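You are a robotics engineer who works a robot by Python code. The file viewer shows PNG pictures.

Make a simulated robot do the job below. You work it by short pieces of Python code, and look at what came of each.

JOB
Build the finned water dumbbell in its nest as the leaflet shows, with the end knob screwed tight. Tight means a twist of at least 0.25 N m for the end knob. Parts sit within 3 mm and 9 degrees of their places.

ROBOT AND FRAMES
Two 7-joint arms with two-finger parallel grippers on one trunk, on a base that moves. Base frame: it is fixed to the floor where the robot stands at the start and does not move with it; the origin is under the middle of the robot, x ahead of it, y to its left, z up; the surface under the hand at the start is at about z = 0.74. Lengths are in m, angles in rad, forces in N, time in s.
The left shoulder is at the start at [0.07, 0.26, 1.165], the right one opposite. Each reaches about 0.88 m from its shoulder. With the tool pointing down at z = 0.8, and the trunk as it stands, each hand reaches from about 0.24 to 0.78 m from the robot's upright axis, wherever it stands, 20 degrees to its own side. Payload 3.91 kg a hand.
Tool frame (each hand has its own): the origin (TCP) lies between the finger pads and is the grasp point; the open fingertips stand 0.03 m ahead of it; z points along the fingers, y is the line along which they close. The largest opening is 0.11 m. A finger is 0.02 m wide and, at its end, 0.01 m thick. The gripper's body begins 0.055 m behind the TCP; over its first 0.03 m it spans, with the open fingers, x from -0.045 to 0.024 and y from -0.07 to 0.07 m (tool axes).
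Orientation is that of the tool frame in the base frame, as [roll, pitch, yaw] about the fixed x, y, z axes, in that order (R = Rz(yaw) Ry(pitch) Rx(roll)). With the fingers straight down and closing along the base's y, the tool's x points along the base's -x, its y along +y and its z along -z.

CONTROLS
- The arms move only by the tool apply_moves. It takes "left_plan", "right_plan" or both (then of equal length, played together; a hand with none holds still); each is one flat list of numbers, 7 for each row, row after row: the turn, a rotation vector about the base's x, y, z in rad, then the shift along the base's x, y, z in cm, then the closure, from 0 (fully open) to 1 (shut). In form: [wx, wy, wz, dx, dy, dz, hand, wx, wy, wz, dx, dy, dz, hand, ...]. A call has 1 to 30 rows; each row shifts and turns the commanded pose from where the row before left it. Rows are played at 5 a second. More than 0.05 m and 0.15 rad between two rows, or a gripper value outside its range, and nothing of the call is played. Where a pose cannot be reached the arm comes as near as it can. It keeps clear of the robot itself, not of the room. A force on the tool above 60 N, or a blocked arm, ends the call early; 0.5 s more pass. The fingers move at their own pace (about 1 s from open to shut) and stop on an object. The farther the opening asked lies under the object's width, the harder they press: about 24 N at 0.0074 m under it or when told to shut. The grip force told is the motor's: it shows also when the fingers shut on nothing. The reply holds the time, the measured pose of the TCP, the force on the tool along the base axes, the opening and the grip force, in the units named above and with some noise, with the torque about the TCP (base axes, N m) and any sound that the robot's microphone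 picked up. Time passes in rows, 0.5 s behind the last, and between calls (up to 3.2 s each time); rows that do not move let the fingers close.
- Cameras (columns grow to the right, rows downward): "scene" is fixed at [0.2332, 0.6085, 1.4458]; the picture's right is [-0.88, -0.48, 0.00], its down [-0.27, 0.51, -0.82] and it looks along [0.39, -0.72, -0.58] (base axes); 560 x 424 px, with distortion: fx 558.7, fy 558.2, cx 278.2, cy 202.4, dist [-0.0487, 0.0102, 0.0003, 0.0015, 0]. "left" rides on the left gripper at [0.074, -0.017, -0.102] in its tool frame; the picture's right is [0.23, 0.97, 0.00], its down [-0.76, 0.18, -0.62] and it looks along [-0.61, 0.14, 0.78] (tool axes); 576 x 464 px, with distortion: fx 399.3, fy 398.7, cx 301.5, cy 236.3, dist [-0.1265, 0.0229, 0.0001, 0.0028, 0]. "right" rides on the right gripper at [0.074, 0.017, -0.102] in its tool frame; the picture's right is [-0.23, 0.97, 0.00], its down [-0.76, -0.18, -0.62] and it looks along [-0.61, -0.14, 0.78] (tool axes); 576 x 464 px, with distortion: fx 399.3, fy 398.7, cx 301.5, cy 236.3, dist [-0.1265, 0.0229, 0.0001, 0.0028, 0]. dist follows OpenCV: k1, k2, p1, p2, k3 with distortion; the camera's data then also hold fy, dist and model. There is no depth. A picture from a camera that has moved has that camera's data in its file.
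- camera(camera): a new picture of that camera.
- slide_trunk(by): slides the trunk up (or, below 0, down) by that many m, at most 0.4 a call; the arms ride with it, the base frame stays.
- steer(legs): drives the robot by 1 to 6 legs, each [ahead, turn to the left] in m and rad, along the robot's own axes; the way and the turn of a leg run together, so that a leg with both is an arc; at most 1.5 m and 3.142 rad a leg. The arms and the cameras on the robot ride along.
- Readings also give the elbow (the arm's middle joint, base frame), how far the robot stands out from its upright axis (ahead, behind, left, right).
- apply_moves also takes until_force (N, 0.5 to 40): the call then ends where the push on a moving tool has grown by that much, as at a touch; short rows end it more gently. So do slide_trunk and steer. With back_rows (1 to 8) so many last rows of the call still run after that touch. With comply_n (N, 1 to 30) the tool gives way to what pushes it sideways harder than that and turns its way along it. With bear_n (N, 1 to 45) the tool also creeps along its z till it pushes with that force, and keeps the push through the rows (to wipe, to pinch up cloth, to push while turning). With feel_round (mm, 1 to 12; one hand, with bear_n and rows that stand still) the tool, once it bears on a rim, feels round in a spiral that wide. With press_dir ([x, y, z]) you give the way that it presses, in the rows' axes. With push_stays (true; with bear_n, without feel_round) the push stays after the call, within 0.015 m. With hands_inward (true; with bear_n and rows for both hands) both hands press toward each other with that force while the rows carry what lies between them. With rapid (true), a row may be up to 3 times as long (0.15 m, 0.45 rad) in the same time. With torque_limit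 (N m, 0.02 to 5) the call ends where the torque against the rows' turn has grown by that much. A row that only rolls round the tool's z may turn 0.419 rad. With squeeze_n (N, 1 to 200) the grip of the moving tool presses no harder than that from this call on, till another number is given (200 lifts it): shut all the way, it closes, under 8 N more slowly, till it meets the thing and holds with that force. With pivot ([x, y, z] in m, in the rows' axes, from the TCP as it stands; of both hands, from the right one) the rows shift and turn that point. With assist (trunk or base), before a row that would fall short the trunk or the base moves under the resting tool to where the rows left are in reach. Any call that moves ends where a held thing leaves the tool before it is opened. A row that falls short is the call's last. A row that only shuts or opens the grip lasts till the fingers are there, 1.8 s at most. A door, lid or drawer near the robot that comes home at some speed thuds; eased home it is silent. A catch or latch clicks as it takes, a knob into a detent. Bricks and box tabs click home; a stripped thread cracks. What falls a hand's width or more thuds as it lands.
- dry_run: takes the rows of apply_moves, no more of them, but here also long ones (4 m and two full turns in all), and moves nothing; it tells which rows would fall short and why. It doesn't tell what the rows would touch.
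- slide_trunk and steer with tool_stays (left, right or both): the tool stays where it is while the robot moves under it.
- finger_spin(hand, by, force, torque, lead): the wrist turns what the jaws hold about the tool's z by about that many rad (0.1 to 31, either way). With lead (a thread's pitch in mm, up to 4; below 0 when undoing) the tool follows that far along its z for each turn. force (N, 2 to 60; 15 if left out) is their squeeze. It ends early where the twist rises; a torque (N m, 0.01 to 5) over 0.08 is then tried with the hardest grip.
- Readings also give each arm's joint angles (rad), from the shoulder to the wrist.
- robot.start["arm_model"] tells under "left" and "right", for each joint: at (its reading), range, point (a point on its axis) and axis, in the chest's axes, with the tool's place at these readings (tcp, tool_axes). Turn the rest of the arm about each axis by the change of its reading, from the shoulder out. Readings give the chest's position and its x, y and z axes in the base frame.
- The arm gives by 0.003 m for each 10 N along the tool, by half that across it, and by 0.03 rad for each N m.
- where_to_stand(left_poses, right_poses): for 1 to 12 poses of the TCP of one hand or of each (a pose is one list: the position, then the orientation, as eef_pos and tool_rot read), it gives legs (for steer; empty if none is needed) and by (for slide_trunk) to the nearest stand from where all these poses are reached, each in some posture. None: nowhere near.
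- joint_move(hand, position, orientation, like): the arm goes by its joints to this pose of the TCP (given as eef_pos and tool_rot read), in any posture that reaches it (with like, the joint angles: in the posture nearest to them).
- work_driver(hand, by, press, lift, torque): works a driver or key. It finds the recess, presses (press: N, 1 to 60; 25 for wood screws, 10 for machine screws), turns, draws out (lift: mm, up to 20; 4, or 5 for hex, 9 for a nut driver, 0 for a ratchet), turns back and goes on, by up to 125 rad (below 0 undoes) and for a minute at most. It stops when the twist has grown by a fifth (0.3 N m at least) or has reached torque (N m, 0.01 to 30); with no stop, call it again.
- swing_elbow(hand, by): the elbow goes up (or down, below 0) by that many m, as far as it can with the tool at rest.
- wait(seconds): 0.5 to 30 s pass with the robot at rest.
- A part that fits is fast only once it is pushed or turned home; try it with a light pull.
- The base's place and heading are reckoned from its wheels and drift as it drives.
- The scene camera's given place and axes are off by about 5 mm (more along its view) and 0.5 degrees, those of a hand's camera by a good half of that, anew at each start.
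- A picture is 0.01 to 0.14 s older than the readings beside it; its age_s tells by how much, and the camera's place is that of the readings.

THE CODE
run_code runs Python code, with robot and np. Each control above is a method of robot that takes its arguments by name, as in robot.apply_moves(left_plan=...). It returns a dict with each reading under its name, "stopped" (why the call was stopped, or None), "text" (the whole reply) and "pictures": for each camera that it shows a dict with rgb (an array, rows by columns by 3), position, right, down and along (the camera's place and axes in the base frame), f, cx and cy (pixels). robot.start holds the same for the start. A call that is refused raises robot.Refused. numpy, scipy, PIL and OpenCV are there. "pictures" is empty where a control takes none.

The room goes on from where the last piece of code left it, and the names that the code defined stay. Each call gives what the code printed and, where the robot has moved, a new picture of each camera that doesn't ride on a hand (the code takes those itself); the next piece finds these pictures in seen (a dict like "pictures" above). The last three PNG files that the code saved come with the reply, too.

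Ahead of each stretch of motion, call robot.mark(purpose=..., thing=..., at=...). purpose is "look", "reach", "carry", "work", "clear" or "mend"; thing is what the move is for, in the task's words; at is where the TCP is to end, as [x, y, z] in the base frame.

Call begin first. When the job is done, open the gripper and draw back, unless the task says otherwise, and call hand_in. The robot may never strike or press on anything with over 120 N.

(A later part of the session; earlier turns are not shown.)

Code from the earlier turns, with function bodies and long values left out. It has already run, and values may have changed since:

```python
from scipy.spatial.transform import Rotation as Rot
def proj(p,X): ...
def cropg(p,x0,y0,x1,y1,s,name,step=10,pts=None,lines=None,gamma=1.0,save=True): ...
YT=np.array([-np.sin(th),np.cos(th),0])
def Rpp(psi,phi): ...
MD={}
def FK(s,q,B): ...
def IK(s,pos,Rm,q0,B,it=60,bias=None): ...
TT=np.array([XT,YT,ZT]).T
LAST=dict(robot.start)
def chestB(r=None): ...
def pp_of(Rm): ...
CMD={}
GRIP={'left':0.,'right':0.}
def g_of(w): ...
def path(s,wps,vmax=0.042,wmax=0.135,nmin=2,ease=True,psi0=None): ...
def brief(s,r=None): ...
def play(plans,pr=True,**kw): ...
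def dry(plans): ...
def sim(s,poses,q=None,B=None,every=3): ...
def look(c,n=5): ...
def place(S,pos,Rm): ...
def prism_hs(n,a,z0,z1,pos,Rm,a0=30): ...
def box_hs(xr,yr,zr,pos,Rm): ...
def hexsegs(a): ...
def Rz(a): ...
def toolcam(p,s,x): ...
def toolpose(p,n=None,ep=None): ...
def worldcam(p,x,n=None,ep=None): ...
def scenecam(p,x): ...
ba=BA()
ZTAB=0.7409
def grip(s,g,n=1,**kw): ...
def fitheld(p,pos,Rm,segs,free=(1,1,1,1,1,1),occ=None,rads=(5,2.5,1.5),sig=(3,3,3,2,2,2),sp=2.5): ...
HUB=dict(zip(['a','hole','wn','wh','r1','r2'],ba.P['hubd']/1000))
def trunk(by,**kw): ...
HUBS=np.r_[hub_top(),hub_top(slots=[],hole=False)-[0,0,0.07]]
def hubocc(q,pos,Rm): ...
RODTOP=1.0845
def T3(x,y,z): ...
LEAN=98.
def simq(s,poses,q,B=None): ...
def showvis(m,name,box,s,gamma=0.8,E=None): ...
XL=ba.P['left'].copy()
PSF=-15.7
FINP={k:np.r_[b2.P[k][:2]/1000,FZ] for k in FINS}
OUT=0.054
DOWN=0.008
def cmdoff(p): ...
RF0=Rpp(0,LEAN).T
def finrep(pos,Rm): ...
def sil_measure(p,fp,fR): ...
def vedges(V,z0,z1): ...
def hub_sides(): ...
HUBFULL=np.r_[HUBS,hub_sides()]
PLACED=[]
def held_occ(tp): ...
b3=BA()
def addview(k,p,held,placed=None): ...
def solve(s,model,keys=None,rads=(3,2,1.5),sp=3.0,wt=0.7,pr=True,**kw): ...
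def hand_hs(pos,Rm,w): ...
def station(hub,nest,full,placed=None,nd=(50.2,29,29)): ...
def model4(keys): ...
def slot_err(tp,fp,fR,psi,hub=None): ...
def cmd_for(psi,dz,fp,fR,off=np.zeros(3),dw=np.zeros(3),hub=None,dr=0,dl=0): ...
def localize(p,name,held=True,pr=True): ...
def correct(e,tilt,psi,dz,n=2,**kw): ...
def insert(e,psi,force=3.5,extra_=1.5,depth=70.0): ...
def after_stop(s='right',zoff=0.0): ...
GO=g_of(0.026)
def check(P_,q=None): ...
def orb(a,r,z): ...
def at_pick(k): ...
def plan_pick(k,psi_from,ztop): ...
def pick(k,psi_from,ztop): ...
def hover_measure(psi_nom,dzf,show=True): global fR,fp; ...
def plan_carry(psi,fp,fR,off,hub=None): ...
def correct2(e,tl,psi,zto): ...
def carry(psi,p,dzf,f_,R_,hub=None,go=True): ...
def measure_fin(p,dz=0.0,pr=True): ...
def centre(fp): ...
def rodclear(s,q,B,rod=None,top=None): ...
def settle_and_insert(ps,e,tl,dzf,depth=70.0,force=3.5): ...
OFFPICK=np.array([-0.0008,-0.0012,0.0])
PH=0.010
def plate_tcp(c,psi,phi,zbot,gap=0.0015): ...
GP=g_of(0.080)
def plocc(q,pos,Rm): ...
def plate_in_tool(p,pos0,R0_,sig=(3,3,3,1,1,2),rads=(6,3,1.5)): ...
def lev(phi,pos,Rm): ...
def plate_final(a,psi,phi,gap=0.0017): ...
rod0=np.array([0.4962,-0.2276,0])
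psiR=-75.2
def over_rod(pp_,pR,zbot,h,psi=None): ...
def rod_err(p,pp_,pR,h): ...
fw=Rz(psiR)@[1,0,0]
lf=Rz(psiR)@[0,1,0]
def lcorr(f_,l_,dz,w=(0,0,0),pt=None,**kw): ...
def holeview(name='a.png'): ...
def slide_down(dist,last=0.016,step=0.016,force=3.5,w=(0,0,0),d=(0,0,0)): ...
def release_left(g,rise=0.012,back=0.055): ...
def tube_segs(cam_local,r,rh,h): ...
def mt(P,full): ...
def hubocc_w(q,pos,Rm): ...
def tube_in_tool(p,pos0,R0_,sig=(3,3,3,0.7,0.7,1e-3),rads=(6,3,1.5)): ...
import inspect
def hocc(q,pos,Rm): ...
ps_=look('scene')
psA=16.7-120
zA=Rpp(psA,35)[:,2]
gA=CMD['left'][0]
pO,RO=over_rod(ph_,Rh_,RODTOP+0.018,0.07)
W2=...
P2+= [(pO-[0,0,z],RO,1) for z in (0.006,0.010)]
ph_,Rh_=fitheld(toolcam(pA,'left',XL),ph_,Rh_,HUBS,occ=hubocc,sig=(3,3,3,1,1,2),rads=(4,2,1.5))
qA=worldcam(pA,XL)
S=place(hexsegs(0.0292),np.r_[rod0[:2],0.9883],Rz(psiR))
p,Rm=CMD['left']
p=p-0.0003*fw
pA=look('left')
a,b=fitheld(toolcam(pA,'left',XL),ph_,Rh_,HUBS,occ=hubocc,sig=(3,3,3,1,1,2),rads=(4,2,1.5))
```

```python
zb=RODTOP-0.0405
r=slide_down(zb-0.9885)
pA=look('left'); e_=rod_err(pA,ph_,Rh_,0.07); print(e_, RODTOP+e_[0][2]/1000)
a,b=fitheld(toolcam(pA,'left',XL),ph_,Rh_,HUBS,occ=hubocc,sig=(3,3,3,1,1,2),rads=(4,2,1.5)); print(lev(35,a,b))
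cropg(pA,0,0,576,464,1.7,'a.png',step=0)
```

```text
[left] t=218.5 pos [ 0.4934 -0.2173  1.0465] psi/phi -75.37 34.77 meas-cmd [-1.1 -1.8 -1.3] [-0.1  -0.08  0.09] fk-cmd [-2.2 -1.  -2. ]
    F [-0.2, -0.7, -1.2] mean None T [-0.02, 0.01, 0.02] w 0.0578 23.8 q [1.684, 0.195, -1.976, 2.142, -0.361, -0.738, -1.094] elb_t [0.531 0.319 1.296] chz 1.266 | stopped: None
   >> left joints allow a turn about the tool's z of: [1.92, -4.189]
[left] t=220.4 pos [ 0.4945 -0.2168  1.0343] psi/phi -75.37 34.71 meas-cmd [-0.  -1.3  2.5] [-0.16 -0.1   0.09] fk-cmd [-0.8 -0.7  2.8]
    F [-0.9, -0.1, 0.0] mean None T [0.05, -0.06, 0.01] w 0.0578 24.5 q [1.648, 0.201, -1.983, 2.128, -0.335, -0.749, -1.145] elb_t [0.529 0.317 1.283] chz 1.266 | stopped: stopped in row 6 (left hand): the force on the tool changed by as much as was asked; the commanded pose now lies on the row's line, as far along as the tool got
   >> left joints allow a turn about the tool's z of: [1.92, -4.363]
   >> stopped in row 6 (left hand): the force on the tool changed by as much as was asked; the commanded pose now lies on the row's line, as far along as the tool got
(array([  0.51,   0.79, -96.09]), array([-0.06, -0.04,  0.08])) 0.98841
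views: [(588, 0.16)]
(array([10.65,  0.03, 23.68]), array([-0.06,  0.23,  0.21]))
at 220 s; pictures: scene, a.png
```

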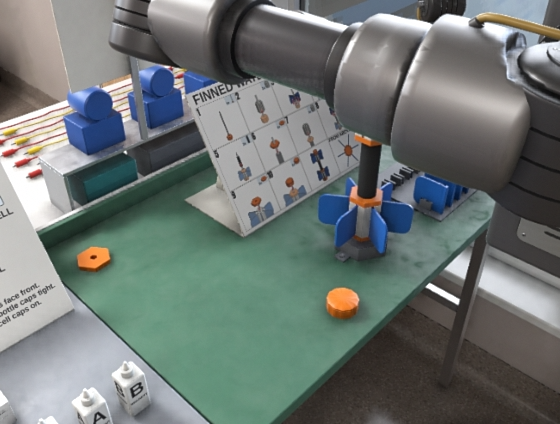

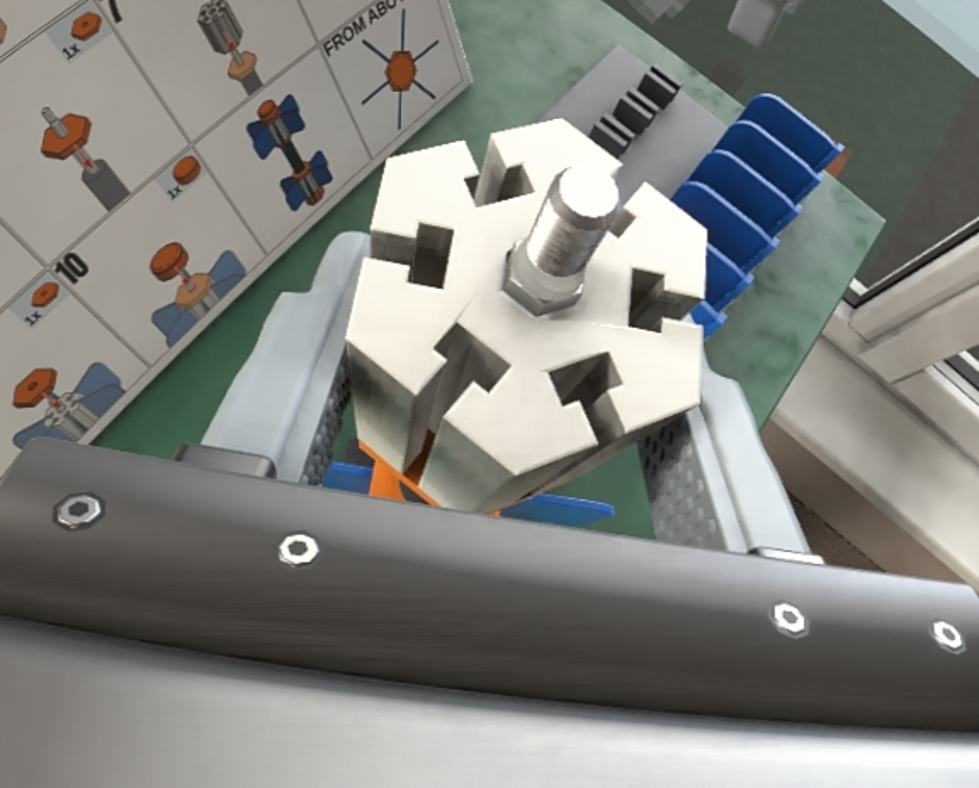

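```python
after_stop('left')
# upper hub pose from this view
t,Rt=toolpose(pA); print('hub top',t+Rt@a, np.degrees(Rot.from_matrix(Rt@b).as_rotvec()))
pHub=pA
c3=np.array([0.9277,0.0675,ZTAB]); 
B0=chestB()
for phi in (30,35,45):
  for dz in (0,-0.05,-0.08,-0.1,-0.13):
    B=(B0[0]+[0,0,dz],B0[1]); g=plate_tcp(c3,19.6,phi,ZTAB)
    q=np.array(LAST['left_joint angles']); sv=CMD['left']; p0=sv[0]
    P_=path('left',[(p0-0.06*fw,psiR,35,0.3),(T3(0.6,0.12,1.0),-40,phi,0.3),(g-0.1*Rpp(19.6,phi)[:,2]+[0,0,0.03],19.6,phi,0.3),(g,19.6,phi,0.3)])
    q,ok,c,mg,ey=simq('left',P_,q,B); pts=FK('left',q,B)[2]
    print(phi,dz,ok,'mg %.2f'%mg,np.round(q,2),'elb',np.round(pts[3]@TT,2),'j5',np.round(pts[4]@TT,2),'j6',np.round(pts[5]@TT,2),'j7',np.round(pts[6]@TT,2))
q=np.array(LAST['right_joint angles'])
for dz in (0,-0.04,-0.08,-0.12):
    B=(B0[0]+[0,0,dz],B0[1]); q,ok=IK('right',*CMD['right'],q,B); print(dz,ok,np.round(q,2),np.round(FK('right',q,B)[2][3]@TT,2))
```

```text
hub top [ 0.4967 -0.2267  1.0584] [ -0.062    0.0062 -75.1637]
30 0 False mg 0.08 [ 0.96 -0.05 -1.57  0.11  0.   -0.67 -1.24] elb [0.46 0.22 1.05] j5 [0.65 0.22 0.91] j6 [0.72 0.2  0.87] j7 [0.75 0.23 0.84]
30 -0.05 True mg 0.05 [ 1.11 -0.1  -2.33  0.15 -0.58 -0.46 -0.33] elb [0.48 0.21 1.03] j5 [0.69 0.19 0.92] j6 [0.73 0.2  0.86] j7 [0.77 0.23 0.83]
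30 -0.08 True mg 0.00 [ 1.29 -0.05 -2.56  0.51 -0.73 -0.46  0.03] elb [0.51 0.24 1.06] j5 [0.69 0.18 0.93] j6 [0.73 0.2  0.86] j7 [0.77 0.23 0.83]
30 -0.1 True mg 0.00 [ 1.36 -0.03 -2.57  0.64 -0.77 -0.48  0.08] elb [0.52 0.24 1.06] j5 [0.7  0.18 0.93] j6 [0.73 0.2  0.86] j7 [0.77 0.23 0.83]
30 -0.13 True mg 0.00 [ 1.45 -0.01 -2.57  0.77 -0.82 -0.5   0.13] elb [0.53 0.25 1.07] j5 [0.7  0.17 0.93] j6 [0.73 0.2  0.86] j7 [0.77 0.23 0.83]
35 0 False mg 0.14 [ 0.95  0.1  -1.39  0.43  0.   -0.82 -1.41] elb [0.46 0.28 1.05] j5 [0.66 0.23 0.92] j6 [0.72 0.21 0.89] j7 [0.76 0.24 0.86]
35 -0.05 True mg 0.00 [ 1.14 -0.09 -2.33  0.16 -0.62 -0.36 -0.33] elb [0.48 0.21 1.04] j5 [0.69 0.19 0.94] j6 [0.74 0.21 0.88] j7 [0.77 0.23 0.85]
35 -0.08 True mg 0.00 [ 1.32 -0.04 -2.57  0.53 -0.73 -0.35  0.02] elb [0.51 0.24 1.07] j5 [0.7  0.18 0.94] j6 [0.74 0.21 0.88] j7 [0.77 0.23 0.85]
35 -0.1 True mg 0.00 [ 1.39 -0.02 -2.57  0.65 -0.76 -0.38  0.07] elb [0.52 0.25 1.07] j5 [0.7  0.18 0.94] j6 [0.74 0.21 0.88] j7 [0.77 0.23 0.85]
35 -0.13 True mg 0.00 [ 1.48  0.01 -2.57  0.78 -0.8  -0.39  0.11] elb [0.53 0.26 1.08] j5 [0.7  0.18 0.94] j6 [0.74 0.21 0.88] j7 [0.77 0.23 0.85]
45 0 False mg 0.00 [ 1.12 -0.09 -2.57  0.14 -0.63 -0.04 -0.12] elb [0.48 0.22 1.08] j5 [0.69 0.2  0.98] j6 [0.73 0.22 0.92] j7 [0.77 0.25 0.88]
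45 -0.05 False mg 0.00 [ 1.25 -0.06 -2.57  0.32 -0.69 -0.08 -0.08] elb [0.5  0.23 1.07] j5 [0.71 0.19 0.97] j6 [0.75 0.22 0.91] j7 [0.78 0.24 0.87]
45 -0.08 True mg 0.04 [ 1.34 -0.03 -2.53  0.45 -0.73 -0.12 -0.07] elb [0.52 0.24 1.08] j5 [0.72 0.19 0.97] j6 [0.76 0.22 0.91] j7 [0.79 0.24 0.87]
45 -0.1 True mg 0.06 [ 1.41  0.01 -2.5   0.58 -0.76 -0.17 -0.05] elb [0.52 0.26 1.08] j5 [0.72 0.2  0.97] j6 [0.76 0.22 0.91] j7 [0.79 0.24 0.87]
45 -0.13 True mg 0.06 [ 1.5   0.04 -2.49  0.71 -0.8  -0.2  -0.02] elb [0.53 0.27 1.08] j5 [0.72 0.2  0.97] j6 [0.76 0.22 0.91] j7 [0.79 0.24 0.87]
0 True [ 1.78  0.81 -2.09  1.78 -1.27  0.18 -0.63] [ 0.43 -0.5   1.31]
-0.04 True [ 1.86  0.82 -2.07  1.81 -1.34  0.24 -0.61] [ 0.42 -0.51  1.29]
-0.08 True [ 1.95  0.82 -2.05  1.83 -1.4   0.31 -0.61] [ 0.42 -0.51  1.27]
-0.12 True [ 2.03  0.82 -2.03  1.82 -1.47  0.38 -0.63] [ 0.41 -0.51  1.26]
at 220 s; pictures: none, as the robot has not moved
```

```python
ps3=19.6; ph3=38
g3=plate_tcp(c3,ps3,ph3,ZTAB); z3=Rpp(ps3,ph3)[:,2]
p0=CMD['left'][0]; sv=GRIP['left']; GRIP['left']=g_of(0.078)
pre3=g3-0.06*z3+[0,0,0.005]
W=[(p0-0.055*fw+[0,0,0.004],psiR,35,GP),(p0-0.115*fw+0.06*lf,-58,35,GP),(T3(0.71,0.165,0.985),-12,37,GP),(pre3+[0,0,0.1],ps3,ph3,GP)]
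P1=path('left',W); GRIP['left']=sv
q=sim('left',P1,every=1)
dry({'left':P1+[(g3+[0,0,0.1],Rpp(ps3,ph3),GP)]})
qs=scenecam(seen['scene'] if False else ps_,ba.P['scene']); print(proj(qs,c3+[0,0,0.01]))
```

```text
0 True [ 0.521 -0.064  1.037] [ 1.65  0.24 -1.99  2.2  -0.34 -0.78 -1.14] elb [0.53 0.33 1.28] j5 [0.47 0.12 1.2 ] clr 0.074
1 True [ 0.505 -0.027  1.039] [ 1.65  0.33 -2.01  2.31 -0.32 -0.82 -1.19] elb [0.52 0.37 1.28] j5 [0.46 0.16 1.2 ] clr 0.114
2 True [0.509 0.011 1.038] [ 1.66  0.41 -2.04  2.38 -0.33 -0.92 -1.14] elb [0.51 0.4  1.28] j5 [0.45 0.19 1.19] clr 0.145
3 True [0.521 0.039 1.036] [ 1.69  0.43 -2.09  2.41 -0.36 -1.02 -1.02] elb [0.51 0.4  1.29] j5 [0.45 0.2  1.2 ] clr 0.163
4 True [0.539 0.061 1.033] [ 1.75  0.41 -2.16  2.4  -0.41 -1.09 -0.83] elb [0.51 0.4  1.31] j5 [0.45 0.2  1.2 ] clr 0.173
5 True [0.564 0.081 1.028] [ 1.83  0.34 -2.26  2.36 -0.48 -1.11 -0.59] elb [0.51 0.38 1.34] j5 [0.46 0.19 1.2 ] clr 0.178
6 True [0.594 0.099 1.021] [ 1.89  0.25 -2.34  2.29 -0.58 -1.1  -0.32] elb [0.51 0.35 1.36] j5 [0.47 0.18 1.21] clr 0.183
7 True [0.626 0.116 1.012] [ 1.91  0.19 -2.39  2.19 -0.68 -1.05 -0.1 ] elb [0.51 0.32 1.37] j5 [0.49 0.16 1.2 ] clr 0.190
8 True [0.66  0.134 1.003] [ 1.9   0.16 -2.41  2.08 -0.77 -0.98  0.04] elb [0.52 0.31 1.37] j5 [0.51 0.15 1.19] clr 0.182
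9 True [0.692 0.153 0.992] [ 1.87  0.15 -2.42  1.95 -0.83 -0.91  0.13] elb [0.52 0.31 1.36] j5 [0.54 0.15 1.18] clr 0.177
10 True [0.721 0.173 0.98 ] [ 1.83  0.14 -2.42  1.82 -0.89 -0.83  0.2 ] elb [0.52 0.3  1.34] j5 [0.56 0.15 1.17] clr 0.180
11 True [0.749 0.196 0.966] [ 1.78  0.13 -2.42  1.66 -0.92 -0.76  0.23] elb [0.53 0.3  1.32] j5 [0.59 0.15 1.16] clr 0.191
12 True [0.777 0.221 0.948] [ 1.72  0.11 -2.43  1.49 -0.94 -0.68  0.24] elb [0.53 0.29 1.3 ] j5 [0.62 0.15 1.14] clr 0.198
13 True [0.803 0.246 0.929] [ 1.65  0.09 -2.43  1.28 -0.95 -0.6   0.23] elb [0.53 0.29 1.27] j5 [0.65 0.15 1.12] clr 0.206
14 True [0.819 0.262 0.917] [ 1.59  0.07 -2.43  1.12 -0.95 -0.54  0.21] elb [0.53 0.28 1.25] j5 [0.67 0.16 1.11] clr 0.215
15 True [0.826 0.269 0.911] [ 1.56  0.06 -2.43  1.04 -0.94 -0.5   0.19] elb [0.53 0.27 1.24] j5 [0.68 0.16 1.1 ] clr 0.219
17 rows: every row is in reach
[ 93.1954 256.1552]
at 220 s; pictures: scene
```

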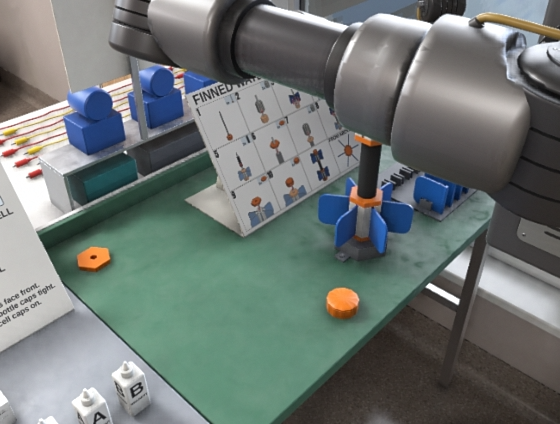

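```python
THING='upper hub'
release_left(g_of(0.078))
W=[(p0-0.055*fw+[0,0,0.004],psiR,35,GP),(p0-0.108*fw+0.07*lf,-58,35,GP),(T3(0.71,0.165,0.985),-12,37,GP),(pre3+[0,0,0.1],ps3,ph3,GP)]
P1=path('left',W)
robot.mark(purpose='reach',thing='plate',at=[float(v) for v in g3])
r=play({'left':P1})
pA=look('left'); qA=worldcam(pA,XL)
S=place(hexsegs(0.0292),c3+[0,0,PH],Rz(ps3))
cropg(qA,0,0,576,464,1.7,'a.png',step=50,lines=[[proj(qA,a),proj(qA,b)] for a,b in S])
```

```text
[left] t=224.6 pos [0.8679 0.0447 0.9122] psi/phi 19.56 38.09 meas-cmd [-0.1 -1.5  1.5] [-0.01  0.09 -0.04] fk-cmd [-0.4 -1.4  0.9]
    F [-0.6, 0.2, 0.3] mean None T [-0.01, -0.01, 0.0] w 0.0796 0.1 q [1.489, 0.148, -2.159, 1.021, -1.0, -0.681, -0.005] elb_t [0.53  0.301 1.222] chz 1.2664 | stopped: None
   >> left joints allow a turn about the tool's z of: [3.142, -6.283]
at 225 s; pictures: scene, a.png
```

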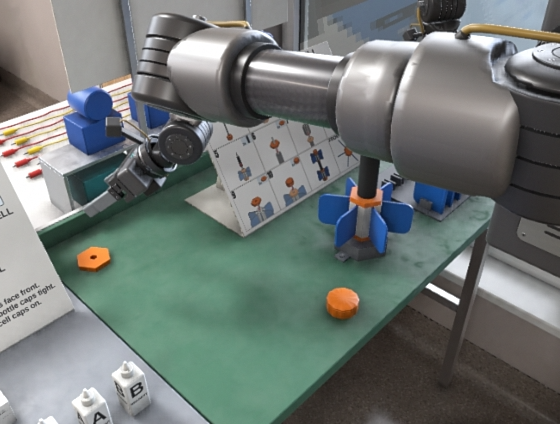

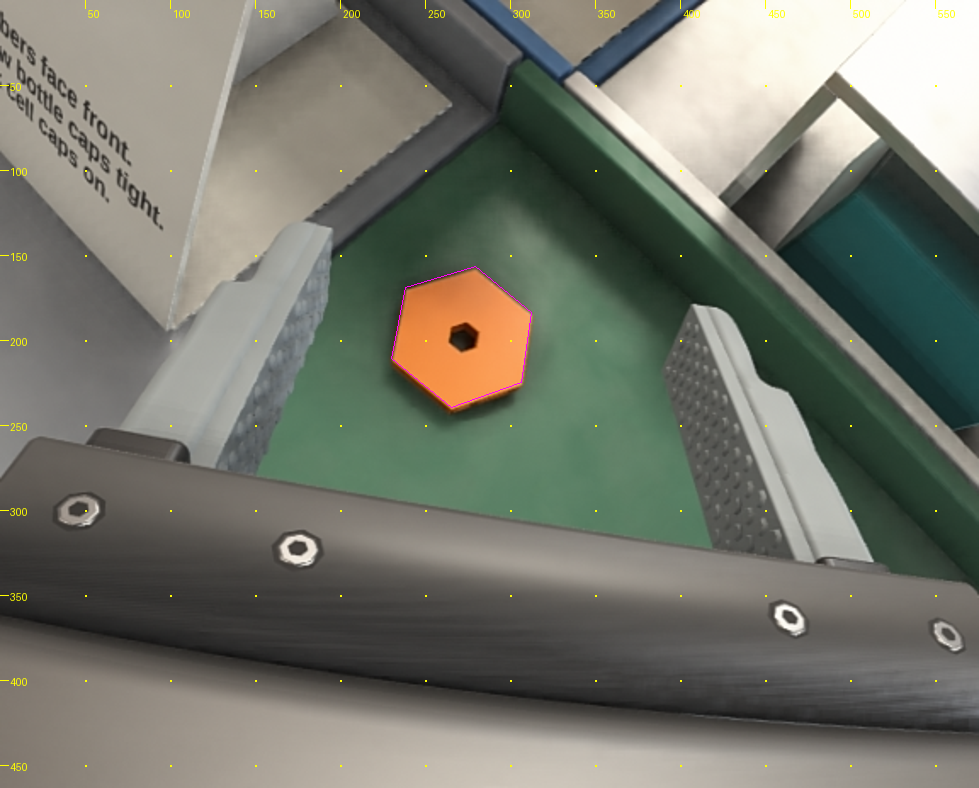

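```python
r=trunk(-0.10,tool_stays='right'); brief('left'); brief('right')
pA=look('left'); t,Rt=toolpose(pA)
a,Ra=plate_in_tool(pA,Rt.T@(c3+[0,0,PH]-t),Rt.T@Rz(ps3),rads=(10,4,1.5)); print(t+Rt@a,np.degrees(Rot.from_matrix(Rt@Ra).as_rotvec()),lev(ph3,a,Ra), cmdoff(pA)[0])
showvis(fitheld.b.M[0],'a.png',(130,0,460,330),3)
```

```text
trunk -0.1 [-0.677, 0.263] None
[left] t=226.5 pos [0.8681 0.0442 0.8119] psi/phi 19.51 38.09 meas-cmd [ 0.1 -2.   1.2] [-0.05  0.08 -0.09] fk-cmd [-1.2 -0.5  0.4]
    F [-0.2, 0.0, -0.6] mean None T [-0.02, -0.03, -0.02] w 0.0796 0.1 q [1.489, 0.148, -2.166, 1.023, -0.995, -0.677, -0.002] elb_t [0.531 0.302 1.123] chz 1.1676 | stopped: None
[right] t=226.5 pos [ 0.4489 -0.494   0.96  ] psi/phi -16.01 97.96 meas-cmd [ 1.2 -1.3 -0. ] [ 0.13 -0.07 -0.31] fk-cmd [ 0.3  0.4 -0.2]
    F [0.4, 0.1, 0.2] mean None T [0.02, 0.0, -0.02] w 0.0264 0.0 q [1.983, 0.824, -2.037, 1.827, -1.428, 0.342, -0.613] elb_t [ 0.412 -0.508  1.263] chz 1.1676 | stopped: None
views: [(229, 0.07)]
[0.9264 0.0656 0.7498] [ 0.6154  0.1973 19.6776] (array([ 62.38,   0.11, -61.68]), array([0.7 , 0.01, 0.21])) [ 0.0003  0.0015 -0.0009]
at 226 s; pictures: scene, a.png
```

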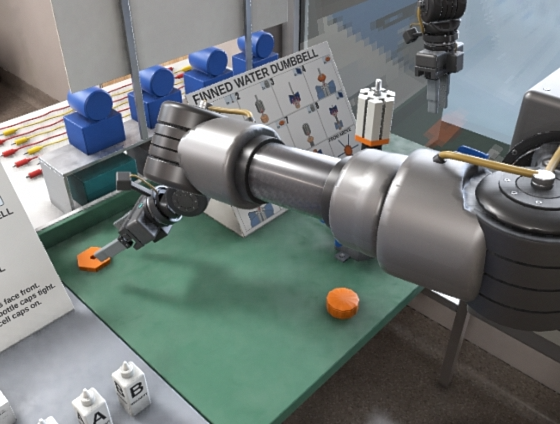

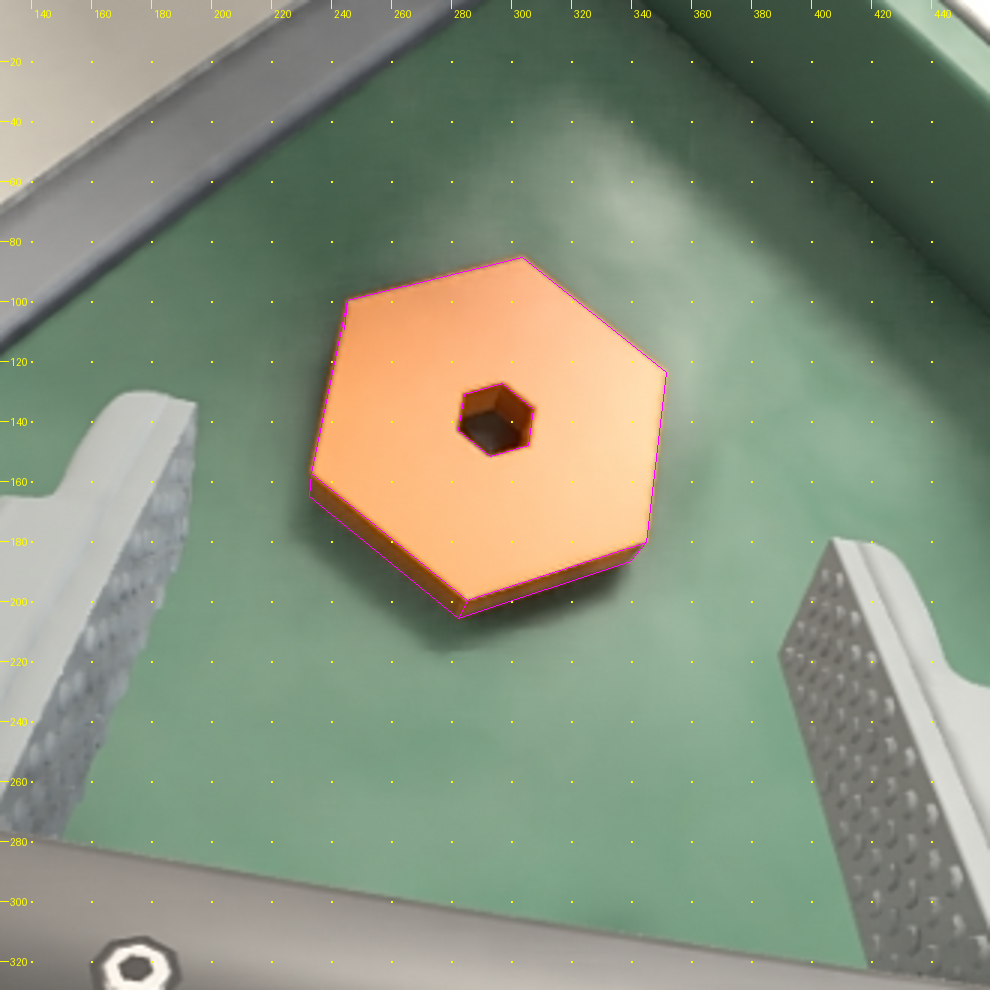

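```python
c3=np.r_[(t+Rt@a)[:2],ZTAB]
g3=plate_tcp(c3,ps3,ph3,ZTAB)+np.array([0.0003,0.0008,0])
P1=path('left',[(g3+[0,0,0.006],ps3,ph3,g_of(0.076))],vmax=0.026); dry({'left':P1+[(g3,Rpp(ps3,ph3),0.3)]})
r=play({'left':P1})
pA=look('left'); t,Rt=toolpose(pA)
a,Ra=plate_in_tool(pA,Rt.T@(c3+[0,0,PH]-t),Rt.T@Rz(ps3),sig=(3,3,3,0.3,0.3,2),rads=(6,3,1.5)); print(t+Rt@a,np.degrees(Rot.from_matrix(Rt@Ra).as_rotvec()),lev(ph3,a,Ra), cmdoff(pA)[0])
print('want',-plate_tcp(np.zeros(2),0,ph3,-PH,0.0017)*1000)
showvis(fitheld.b.M[0],'a.png',(130,30,460,360),3)
```

```text
5 rows: every row is in reach
[left] t=227.7 pos [0.9121 0.059  0.775 ] psi/phi 19.65 38.09 meas-cmd [ 0.5 -2.   0.3] [0.06 0.12 0.05] fk-cmd [-1.  -0.6  1.7]
    F [0.2, -0.5, -0.7] mean None T [-0.01, -0.05, -0.01] w 0.0769 0.0 q [1.367, 0.096, -2.169, 0.672, -0.785, -0.56, -0.26] elb_t [0.524 0.282 1.074] chz 1.1676 | stopped: None
   >> left joints allow a turn about the tool's z of: [2.967, -6.283]
views: [(300, 0.12)]
[0.9263 0.0659 0.7504] [ 0.4641  0.0238 19.5848] (array([ 16.34,   0.5 , -25.65]), array([ 0.44, -0.07, -0.01])) [ 0.0005  0.001  -0.0013]
want [ 16.1041  -0.     -18.05  ]
at 228 s; pictures: scene, a.png
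```

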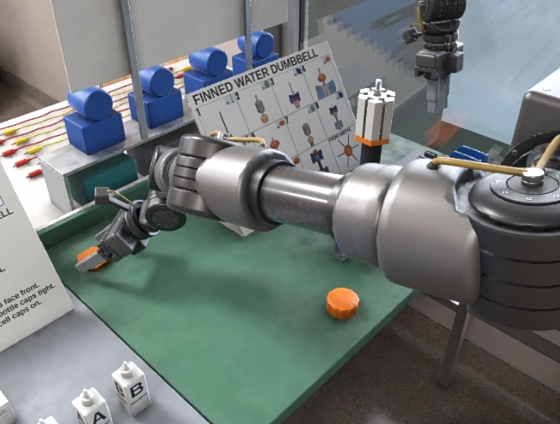

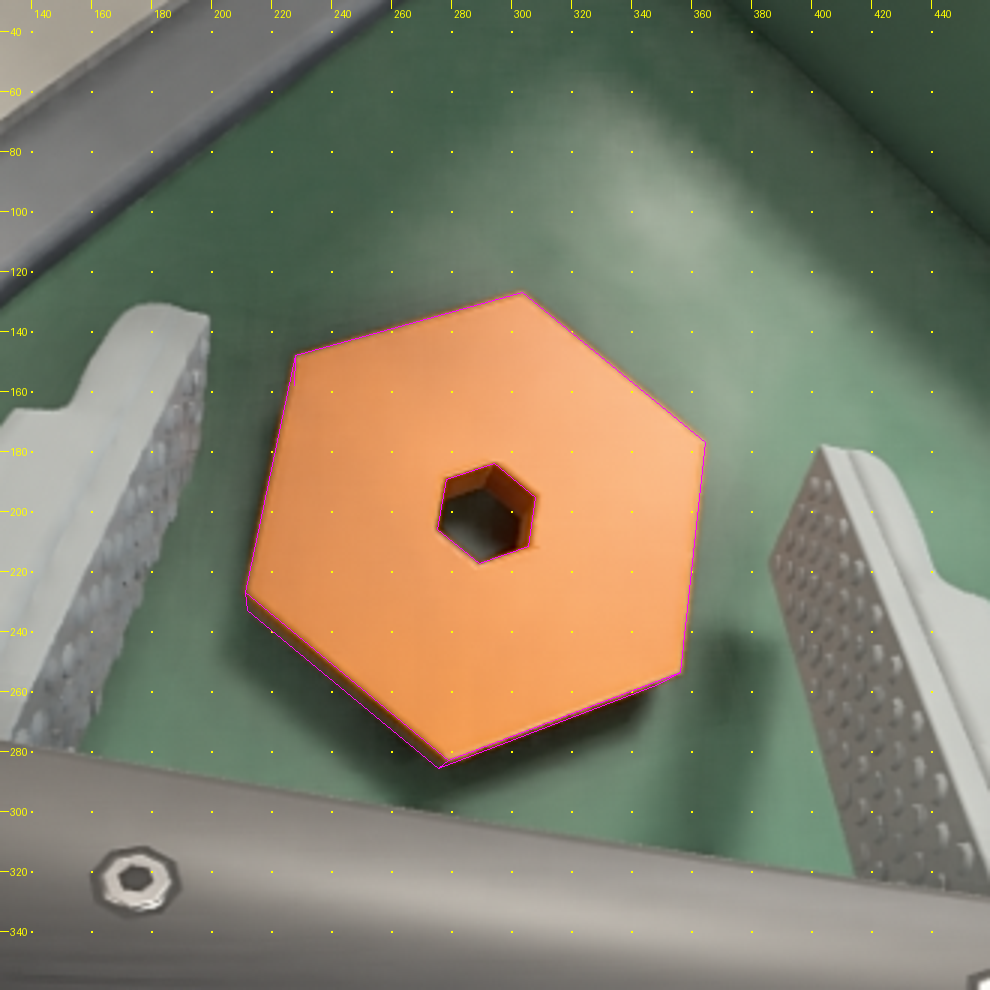

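```python
r=plate_final(a,ps3,ph3)
pA=look('left'); d0=Rpp(0,ph3).T@np.array([0.0161,0,-0.018])
a,Ra=plate_in_tool(pA,d0,Rpp(0,ph3).T,sig=(3,3,3,0.3,0.3,2),rads=(6,3,1.5)); print(lev(ph3,a,Ra))
if not r['stopped'] and abs(lev(ph3,a,Ra)[0][2]+18)<1.3:
    grip('left',1.0)
    pA=look('left'); pp_,pR=plate_in_tool(pA,a,Ra,rads=(4,2,1.5)); print(lev(ph3,pp_,pR))
showvis(fitheld.b.M[0],'a.png',(130,30,460,360),3)
```

```text
final move [ 0.2  0.5 -7.6]
[left] t=228.6 pos [0.911  0.0589 0.7676] psi/phi 19.65 38.09 meas-cmd [-0.6 -2.6  0.5] [0.06 0.12 0.05] fk-cmd [-1.  -0.2  0.5]
    F [-0.2, 0.3, -0.3] mean None T [-0.03, -0.03, 0.0] w 0.0677 0.0 q [1.346, 0.086, -2.173, 0.637, -0.766, -0.55, -0.274] elb_t [0.52  0.278 1.067] chz 1.1676 | stopped: None
   >> left joints allow a turn about the tool's z of: [2.967, -6.283]
views: [(308, 0.12)]
(array([ 16.15,   0.42, -17.53]), array([ 0.48, -0.01, -0.03]))
[left] t=229.7 pos [0.9114 0.0602 0.7676] psi/phi 19.54 38.09 meas-cmd [-0.2 -1.3  0.5] [ 0.06  0.12 -0.06] fk-cmd [-1.5 -0.2  0.7]
    F [-0.3, 0.7, 0.0] mean [0.02, 0.04, 0.17] T [0.02, 0.01, 0.0] w 0.0569 24.2 q [1.347, 0.087, -2.173, 0.641, -0.768, -0.552, -0.274] elb_t [0.518 0.276 1.069] chz 1.1676 | stopped: None
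   >> left joints allow a turn about the tool's z of: [2.967, -6.283]
views: [(248, 0.14)]
(array([ 16.57,   0.04, -17.92]), array([ 0.72, -0.15,  0.07]))
at 230 s; pictures: scene, a.png
```

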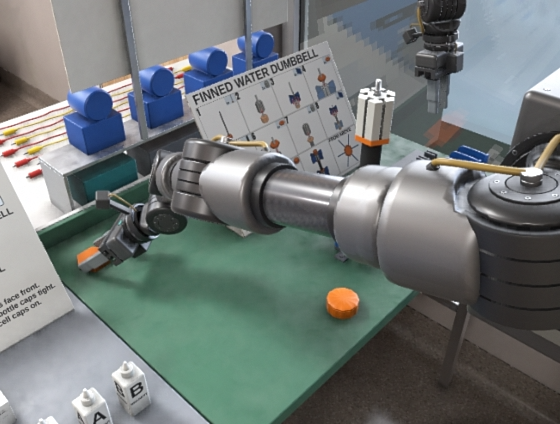

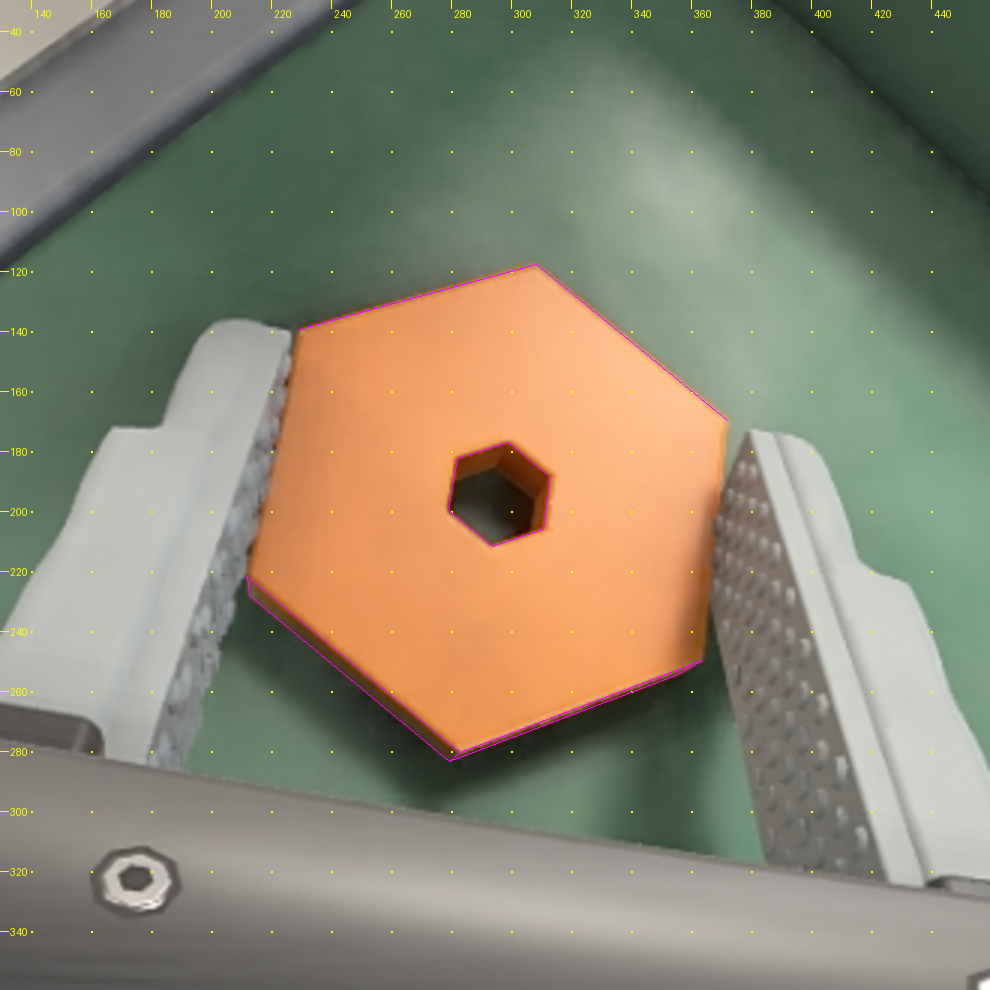

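```python
LOWER=list(PLACED); hubLow=b3.P['hub'].copy()
PLACED=[]
b3.add('hub',np.array([496.8,-227.1,1058.4,-15.2]),[.8,.8,.3,.8])
src=inspect.getsource(measure_fin).replace("l0=float(np.median(lat))","l0=float(np.median(lat)) if p['w']>0.01 else -0.2")
exec(src)
def station(hub,nest,full,placed=None,nd=None):
    hp=np.array(hub[:3])/1000
    S=place(HUBFULL,hp,Rz(hub[3])); occ=None
    if full:
        occ=[prism_hs(6,HUB['a'],-0.08,0,hp,Rz(hub[3])),prism_hs(6,0.0072,0,0.005,hp,Rz(hub[3])),prism_hs(12,0.0062,0,0.0275,hp,Rz(hub[3]))]
        for ps_,zt in (PLACED if placed is None else placed):
            occ.append(box_hs((0.014,0.0905),(-0.0035,0.0035),(-0.071,0.001),np.r_[hp[:2],zt],Rz(ps_)))
            occ.append(box_hs((0.0155,0.022),(-0.0055,0.0055),(-0.071,0.001),np.r_[hp[:2],zt],Rz(ps_))) if False else None
    return S,occ
exec(inspect.getsource(hover_measure).replace("[.35,.35,.15,.8]","[.8,.8,.2,.8]"))
def boxd(X,lo,hi): return np.linalg.norm(np.maximum(np.maximum(np.array(lo)-X,X-np.array(hi)),0),axis=1)
def obst(X,placed,rackleft=()):
    D=X-rod0*[1,1,0]; r=np.linalg.norm(D[:,:2],axis=1)
    d=[np.hypot(np.maximum(r-0.006,0),np.maximum(D[:,2]-RODTOP,0)),np.hypot(np.maximum(r-0.034,0),np.maximum(D[:,2]-1.0585,0))]
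    for ps_,zt in list(placed)+LOWER: d.append(boxd(D@Rz(ps_),(0,-0.002,zt-0.07),(0.09,0.002,zt)))
    Xt=X@TT; u=np.array([0.15,0,0.26]); u/=np.linalg.norm(u); n=np.array([u[2],0,-u[0]]); Y=Xt-[0.72,0,0.74]
    d.append(boxd(np.c_[Y@u,Y[:,1],Y@n],(0,-0.36,0),(0.305,0.06,0.01)))
    for k in rackleft: d.append(boxd((X-FINP[k])@Rz(PSF),(0,-0.005,-0.07),(0.073,0.005,0)))
    return np.min(d,0)
def gridbox(xr,yr,zr,n=(3,5,3)): return np.array(np.meshgrid(*[np.linspace(*a,m) for a,m in zip((xr,yr,zr),n)])).reshape(3,-1).T
HANDP=np.r_[gridbox((-0.045,0.027),(-0.08,0.08),(-0.1,-0.055),(4,9,3)),gridbox((0.03,0.1),(-0.02,0.05),(-0.135,-0.085),(3,3,3))]
FINGP=gridbox((-0.01,0.01),(-0.025,0.025),(-0.055,0.03),(2,3,6))
FINPTS=gridbox((0,0.073),(-0.002,0.002),(-0.069,0),(8,2,5))
def check2(P_,q,B,placed,fin=None,skip=(0,0),rackleft=()):
    lo,hi=MD['right'][4].T; ok_=True; mg=9; ey=0; c=np.full(4,9.0); dq=0
    for i,(p,Rm,g) in enumerate(P_):
        q0=q; q,ok=IK('right',p,Rm,q,B); ok_&=ok; mg=min(mg,np.minimum(q-lo,hi-q).min()); dq=max(dq,np.abs(q-q0).max())
        t,R_,pts,axs=FK('right',q,B); ey=min(ey,pts[3]@YT)
        segs=[(pts[3],pts[4],0.045),(pts[4]-0.03*axs[4],pts[4]+0.03*axs[4],0.043),(pts[5]-0.028*axs[5],pts[5]+0.028*axs[5],0.038),(pts[6],t-0.1*R_[:,2],0.035)]
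        c[0]=min(c[0],min(obst(a+np.linspace(0,1,12)[:,None]*(b-a),placed).min()-r for a,b,r in segs))
        c[1]=min(c[1],obst(p+HANDP@Rm.T,placed,rackleft).min())
        if skip[0]<=i<len(P_)-skip[1]:
            c[2]=min(c[2],obst(p+FINGP@Rm.T,placed,rackleft).min())
            if fin is not None: c[3]=min(c[3],obst(p+(fin[0]+FINPTS@fin[1].T)@Rm.T,placed,rackleft).min())
    print(len(P_),'rows ok',ok_,'clear arm/body/fingers/fin',np.round(c,3),'margin %.2f elbow y %.2f dq %.2f'%(mg,ey,dq),np.round(q,2)); return q,ok_,c
def plan_carry(psi,fp,fR,off,hub=None):
    hub=b3.P['hub'] if hub is None else hub
    p0=CMD['right'][0]; pA,RA=cmd_for(psi,0.026,fp,fR,off,hub=hub); pB,RB_=cmd_for(psi,0.0115,fp,fR,off,hub=hub)
    zc=pA[2]+(0.016 if (psi>50 or psi<-150) else 0.004); d=(pA-p0)*[1,1,0]; dps=psi-PSF
    r0=np.linalg.norm((p0-rod0)[:2]); f1=np.clip((r0-0.185)/np.linalg.norm(d),0.03,0.5)
    at=lambda f,z: np.r_[(p0+f*d)[:2],z]
    w=[(p0+[0,0,0.03],PSF,LEAN,1),(at(0.05*f1,p0[2]+0.085),PSF+0.01*dps,LEAN,1),(at(f1,zc-0.075),PSF+0.48*dps,LEAN,1),(at(f1+0.36*(1-f1),zc-0.006),PSF+0.74*dps,LEAN,1),(at(f1+0.8*(1-f1),zc-0.001),PSF+0.94*dps,LEAN,1),(pA,psi,LEAN,1)]
    P_=path('right',w,vmax=0.04)
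    return P_+[(pA+(pB-pA)*s_,RB_,1) for s_ in (0.6,1)]
def plan_pick(k,psi_from,ztop):
    g=FINP[k]+OUT*(Rz(PSF)@[1,0,0])-[0,0,DOWN]+OFFPICK; sv=CMD['right']; p0=sv[0]
    u=Rz(psi_from)@[1,0,0]; zc=ztop+(0.073 if (psi_from>50 or psi_from<-150) else 0.055)
    rows=[(p0,sv[1],GO),(p0+[0,0,0.015],sv[1],GO),(p0+[0,0,0.04],sv[1],GO)]; g0=GRIP['right']; GRIP['right']=GO; CMD['right']=rows[-1][:2]
    d=(g-p0)*[1,1,0]; dps=PSF-psi_from; r0=np.linalg.norm((g-rod0)[:2]); f1=1-np.clip((r0-0.17)/np.linalg.norm(d),0.03,0.55)
    at=lambda f,z: np.r_[(p0+f*d)[:2],z]
    w=[(at(0.04*f1,p0[2]+0.056),psi_from+0.02*dps,LEAN,GO),(at(0.5*f1,zc),psi_from+0.24*dps,LEAN,GO),(at(f1,zc-0.045),psi_from+0.52*dps,LEAN,GO),(at(0.9+0.1*f1,g[2]+0.11),psi_from+0.97*dps,LEAN,GO),(g+[0,0,0.06],PSF,LEAN,GO)]
    P_=path('right',w,vmax=0.04,ease=False,psi0=psi_from)
    P_=P_+[(g+[0,0,z],Rpp(PSF,LEAN),GO) for z in (0.037,0.019,0.007,0.0)]
    GRIP['right']=g0; CMD['right']=sv
    return rows+P_,g
SLOTS=[-45.2,14.8,74.8,134.8,-165.2,-105.2]
fp0=RF0@[-OUT,0,DOWN]
def simall(dz):
    B0=chestB(); B=(B0[0]+[0,0,dz],B0[1]); sv=(CMD['right'],GRIP['right']); q=np.array(LAST['right_joint angles'])
    for f in np.linspace(0,1,8): q,ok=IK('right',*CMD['right'],q,(B0[0]+[0,0,dz*f],B0[1]))
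    g=FINP['n0']+OUT*(Rz(PSF)@[1,0,0])-[0,0,DOWN]+OFFPICK
    P_=path('right',[(g+[0,0,0.06],PSF,LEAN,GO),(g,PSF,LEAN,GO)]); q,ok,c=check2(P_,q,B,[]); CMD['right']=P_[-1][:2]; pl=[]
    for i,ps in enumerate(SLOTS):
        left=['n%d'%j for j in range(i+1,6)]
        P_=plan_carry(ps,fp0,RF0,np.zeros(3)); P_+=[(P_[-1][0]-[0,0,z],P_[-1][1],1) for z in (0.025,0.05,0.0815)]
        print('carry',ps,end=' '); q,ok,c=check2(P_,q,B,pl,(fp0,RF0),(1,5),left); CMD['right']=P_[-1][:2]; pl.append((ps,1.058))
        if i<5:
            P_,g=plan_pick('n%d'%(i+1),ps,1.058); print('   pick',end=' '); q,ok,c=check2(P_,q,B,pl,None,(3,3),left[1:]); CMD['right']=P_[-1][:2]
    CMD['right'],GRIP['right']=sv
print({k:np.round(FINP[k]@TT,3) for k in FINP if k[0]=='n'}, rod0@TT)
for dz in (0.26,0.2): print(dz); simall(dz)
```

```text
{'n0': array([ 0.469, -0.28 ,  0.815]), 'n1': array([ 0.468, -0.316,  0.815]), 'n2': array([ 0.467, -0.352,  0.815]), 'n3': array([ 0.467, -0.388,  0.815]), 'n4': array([ 0.467, -0.424,  0.815]), 'n5': array([ 0.466, -0.46 ,  0.815])} [ 0.5382 -0.0914  0.    ]
0.26
7 rows ok True clear arm/body/fingers/fin [0.081 0.025 0.076 9.   ] margin 0.40 elbow y -0.47 dq 0.12 [ 1.1   0.45 -2.17  1.21 -0.78 -0.04 -0.73]
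carry -45.2 19 rows ok True clear arm/body/fingers/fin [0.066 0.038 0.018 0.01 ] margin 0.18 elbow y -0.48 dq 0.14 [ 1.53  0.3  -1.94  1.52 -1.16  0.12  0.18]
   pick 17 rows ok True clear arm/body/fingers/fin [0.056 0.038 0.005 9.   ] margin 0.23 elbow y -0.47 dq 0.13 [ 1.11  0.51 -2.18  1.2  -0.76 -0.01 -0.79]
carry 14.8 20 rows ok True clear arm/body/fingers/fin [0.067 0.038 0.021 0.004] margin 0.18 elbow y -0.46 dq 0.14 [ 1.59  0.01 -2.07  1.35 -1.18  0.22 -0.74]
   pick 19 rows ok True clear arm/body/fingers/fin [0.056 0.038 0.005 9.   ] margin 0.22 elbow y -0.47 dq 0.12 [ 1.1   0.56 -2.19  1.17 -0.74  0.02 -0.85]
carry 74.8 23 rows ok True clear arm/body/fingers/fin [0.067 0.038 0.018 0.004] margin 0.21 elbow y -0.48 dq 0.14 [ 1.63 -0.1  -2.11  1.62 -1.16  0.06 -1.44]
   pick 21 rows ok True clear arm/body/fingers/fin [0.056 0.038 0.005 9.   ] margin 0.22 elbow y -0.49 dq 0.13 [ 1.1   0.61 -2.2   1.12 -0.72  0.06 -0.92]
carry 134.8 29 rows ok True clear arm/body/fingers/fin [0.066 0.038 0.02  0.008] margin 0.24 elbow y -0.49 dq 0.15 [ 1.64 -0.02 -2.13  2.02 -1.14 -0.25 -2.2 ]
   pick 28 rows ok True clear arm/body/fingers/fin [0.056 0.038 0.005 9.   ] margin 0.25 elbow y -0.50 dq 0.14 [ 1.09  0.64 -2.21  1.07 -0.69  0.12 -0.99]
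carry -165.2 29 rows ok True clear arm/body/fingers/fin [0.066 0.037 0.02  0.01 ] margin 0.02 elbow y -0.53 dq 0.21 [ 1.46  0.37 -1.91  2.17 -1.26 -0.43  2.81]
   pick 28 rows ok True clear arm/body/fingers/fin [0.056 0.037 0.025 9.   ] margin 0.11 elbow y -0.54 dq 0.20 [ 1.07  0.68 -2.19  0.98 -0.7   0.17 -1.08]
carry -105.2 22 rows ok True clear arm/body/fingers/fin [0.066 0.037 0.059 0.01 ] margin 0.17 elbow y -0.53 dq 0.21 [ 1.45  0.54 -1.82  1.92 -1.17 -0.18  1.34]
0.2
7 rows ok True clear arm/body/fingers/fin [0.082 0.025 0.076 9.   ] margin 0.38 elbow y -0.48 dq 0.10 [ 1.23  0.53 -2.15  1.43 -0.87 -0.09 -0.64]
carry -45.2 19 rows ok True clear arm/body/fingers/fin [0.066 0.038 0.018 0.01 ] margin 0.13 elbow y -0.48 dq 0.11 [ 1.65  0.32 -1.92  1.61 -1.21  0.2   0.24]
   pick 17 rows ok True clear arm/body/fingers/fin [0.056 0.038 0.005 9.   ] margin 0.18 elbow y -0.48 dq 0.12 [ 1.23  0.59 -2.17  1.42 -0.85 -0.06 -0.71]
carry 14.8 20 rows ok True clear arm/body/fingers/fin [0.067 0.038 0.021 0.004] margin 0.13 elbow y -0.48 dq 0.12 [ 1.7   0.04 -2.03  1.45 -1.23  0.29 -0.69]
   pick 19 rows ok True clear arm/body/fingers/fin [0.056 0.038 0.005 9.   ] margin 0.17 elbow y -0.49 dq 0.11 [ 1.24  0.65 -2.18  1.4  -0.83 -0.04 -0.78]
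carry 74.8 23 rows ok True clear arm/body/fingers/fin [0.067 0.038 0.018 0.004] margin 0.15 elbow y -0.49 dq 0.11 [ 1.75 -0.07 -2.04  1.7  -1.21  0.14 -1.39]
   pick 21 rows ok True clear arm/body/fingers/fin [0.056 0.038 0.005 9.   ] margin 0.17 elbow y -0.51 dq 0.11 [ 1.24  0.71 -2.19  1.36 -0.81 -0.   -0.86]
carry 134.8 29 rows ok True clear arm/body/fingers/fin [0.066 0.038 0.02  0.008] margin 0.17 elbow y -0.51 dq 0.12 [ 1.76  0.01 -2.03  2.11 -1.2  -0.14 -2.13]
   pick 28 rows ok True clear arm/body/fingers/fin [0.056 0.038 0.005 9.   ] margin 0.20 elbow y -0.52 dq 0.12 [ 1.24  0.75 -2.21  1.31 -0.79  0.05 -0.94]
carry -165.2 29 rows ok True clear arm/body/fingers/fin [0.066 0.037 0.02  0.01 ] margin 0.00 elbow y -0.53 dq 0.52 [ 1.94  0.17 -2.38  2.29 -0.74 -0.28  2.94]
   pick 28 rows ok True clear arm/body/fingers/fin [0.056 0.037 0.025 9.   ] margin 0.00 elbow y -0.52 dq 0.19 [ 1.35  0.7  -2.54  1.28 -0.55  0.19 -0.85]
carry -105.2 22 rows ok True clear arm/body/fingers/fin [0.066 0.037 0.059 0.01 ] margin 0.01 elbow y -0.52 dq 0.20 [ 1.79  0.48 -2.14  2.03 -0.93 -0.01  1.49]
at 230 s; pictures: none, as the robot has not moved
```

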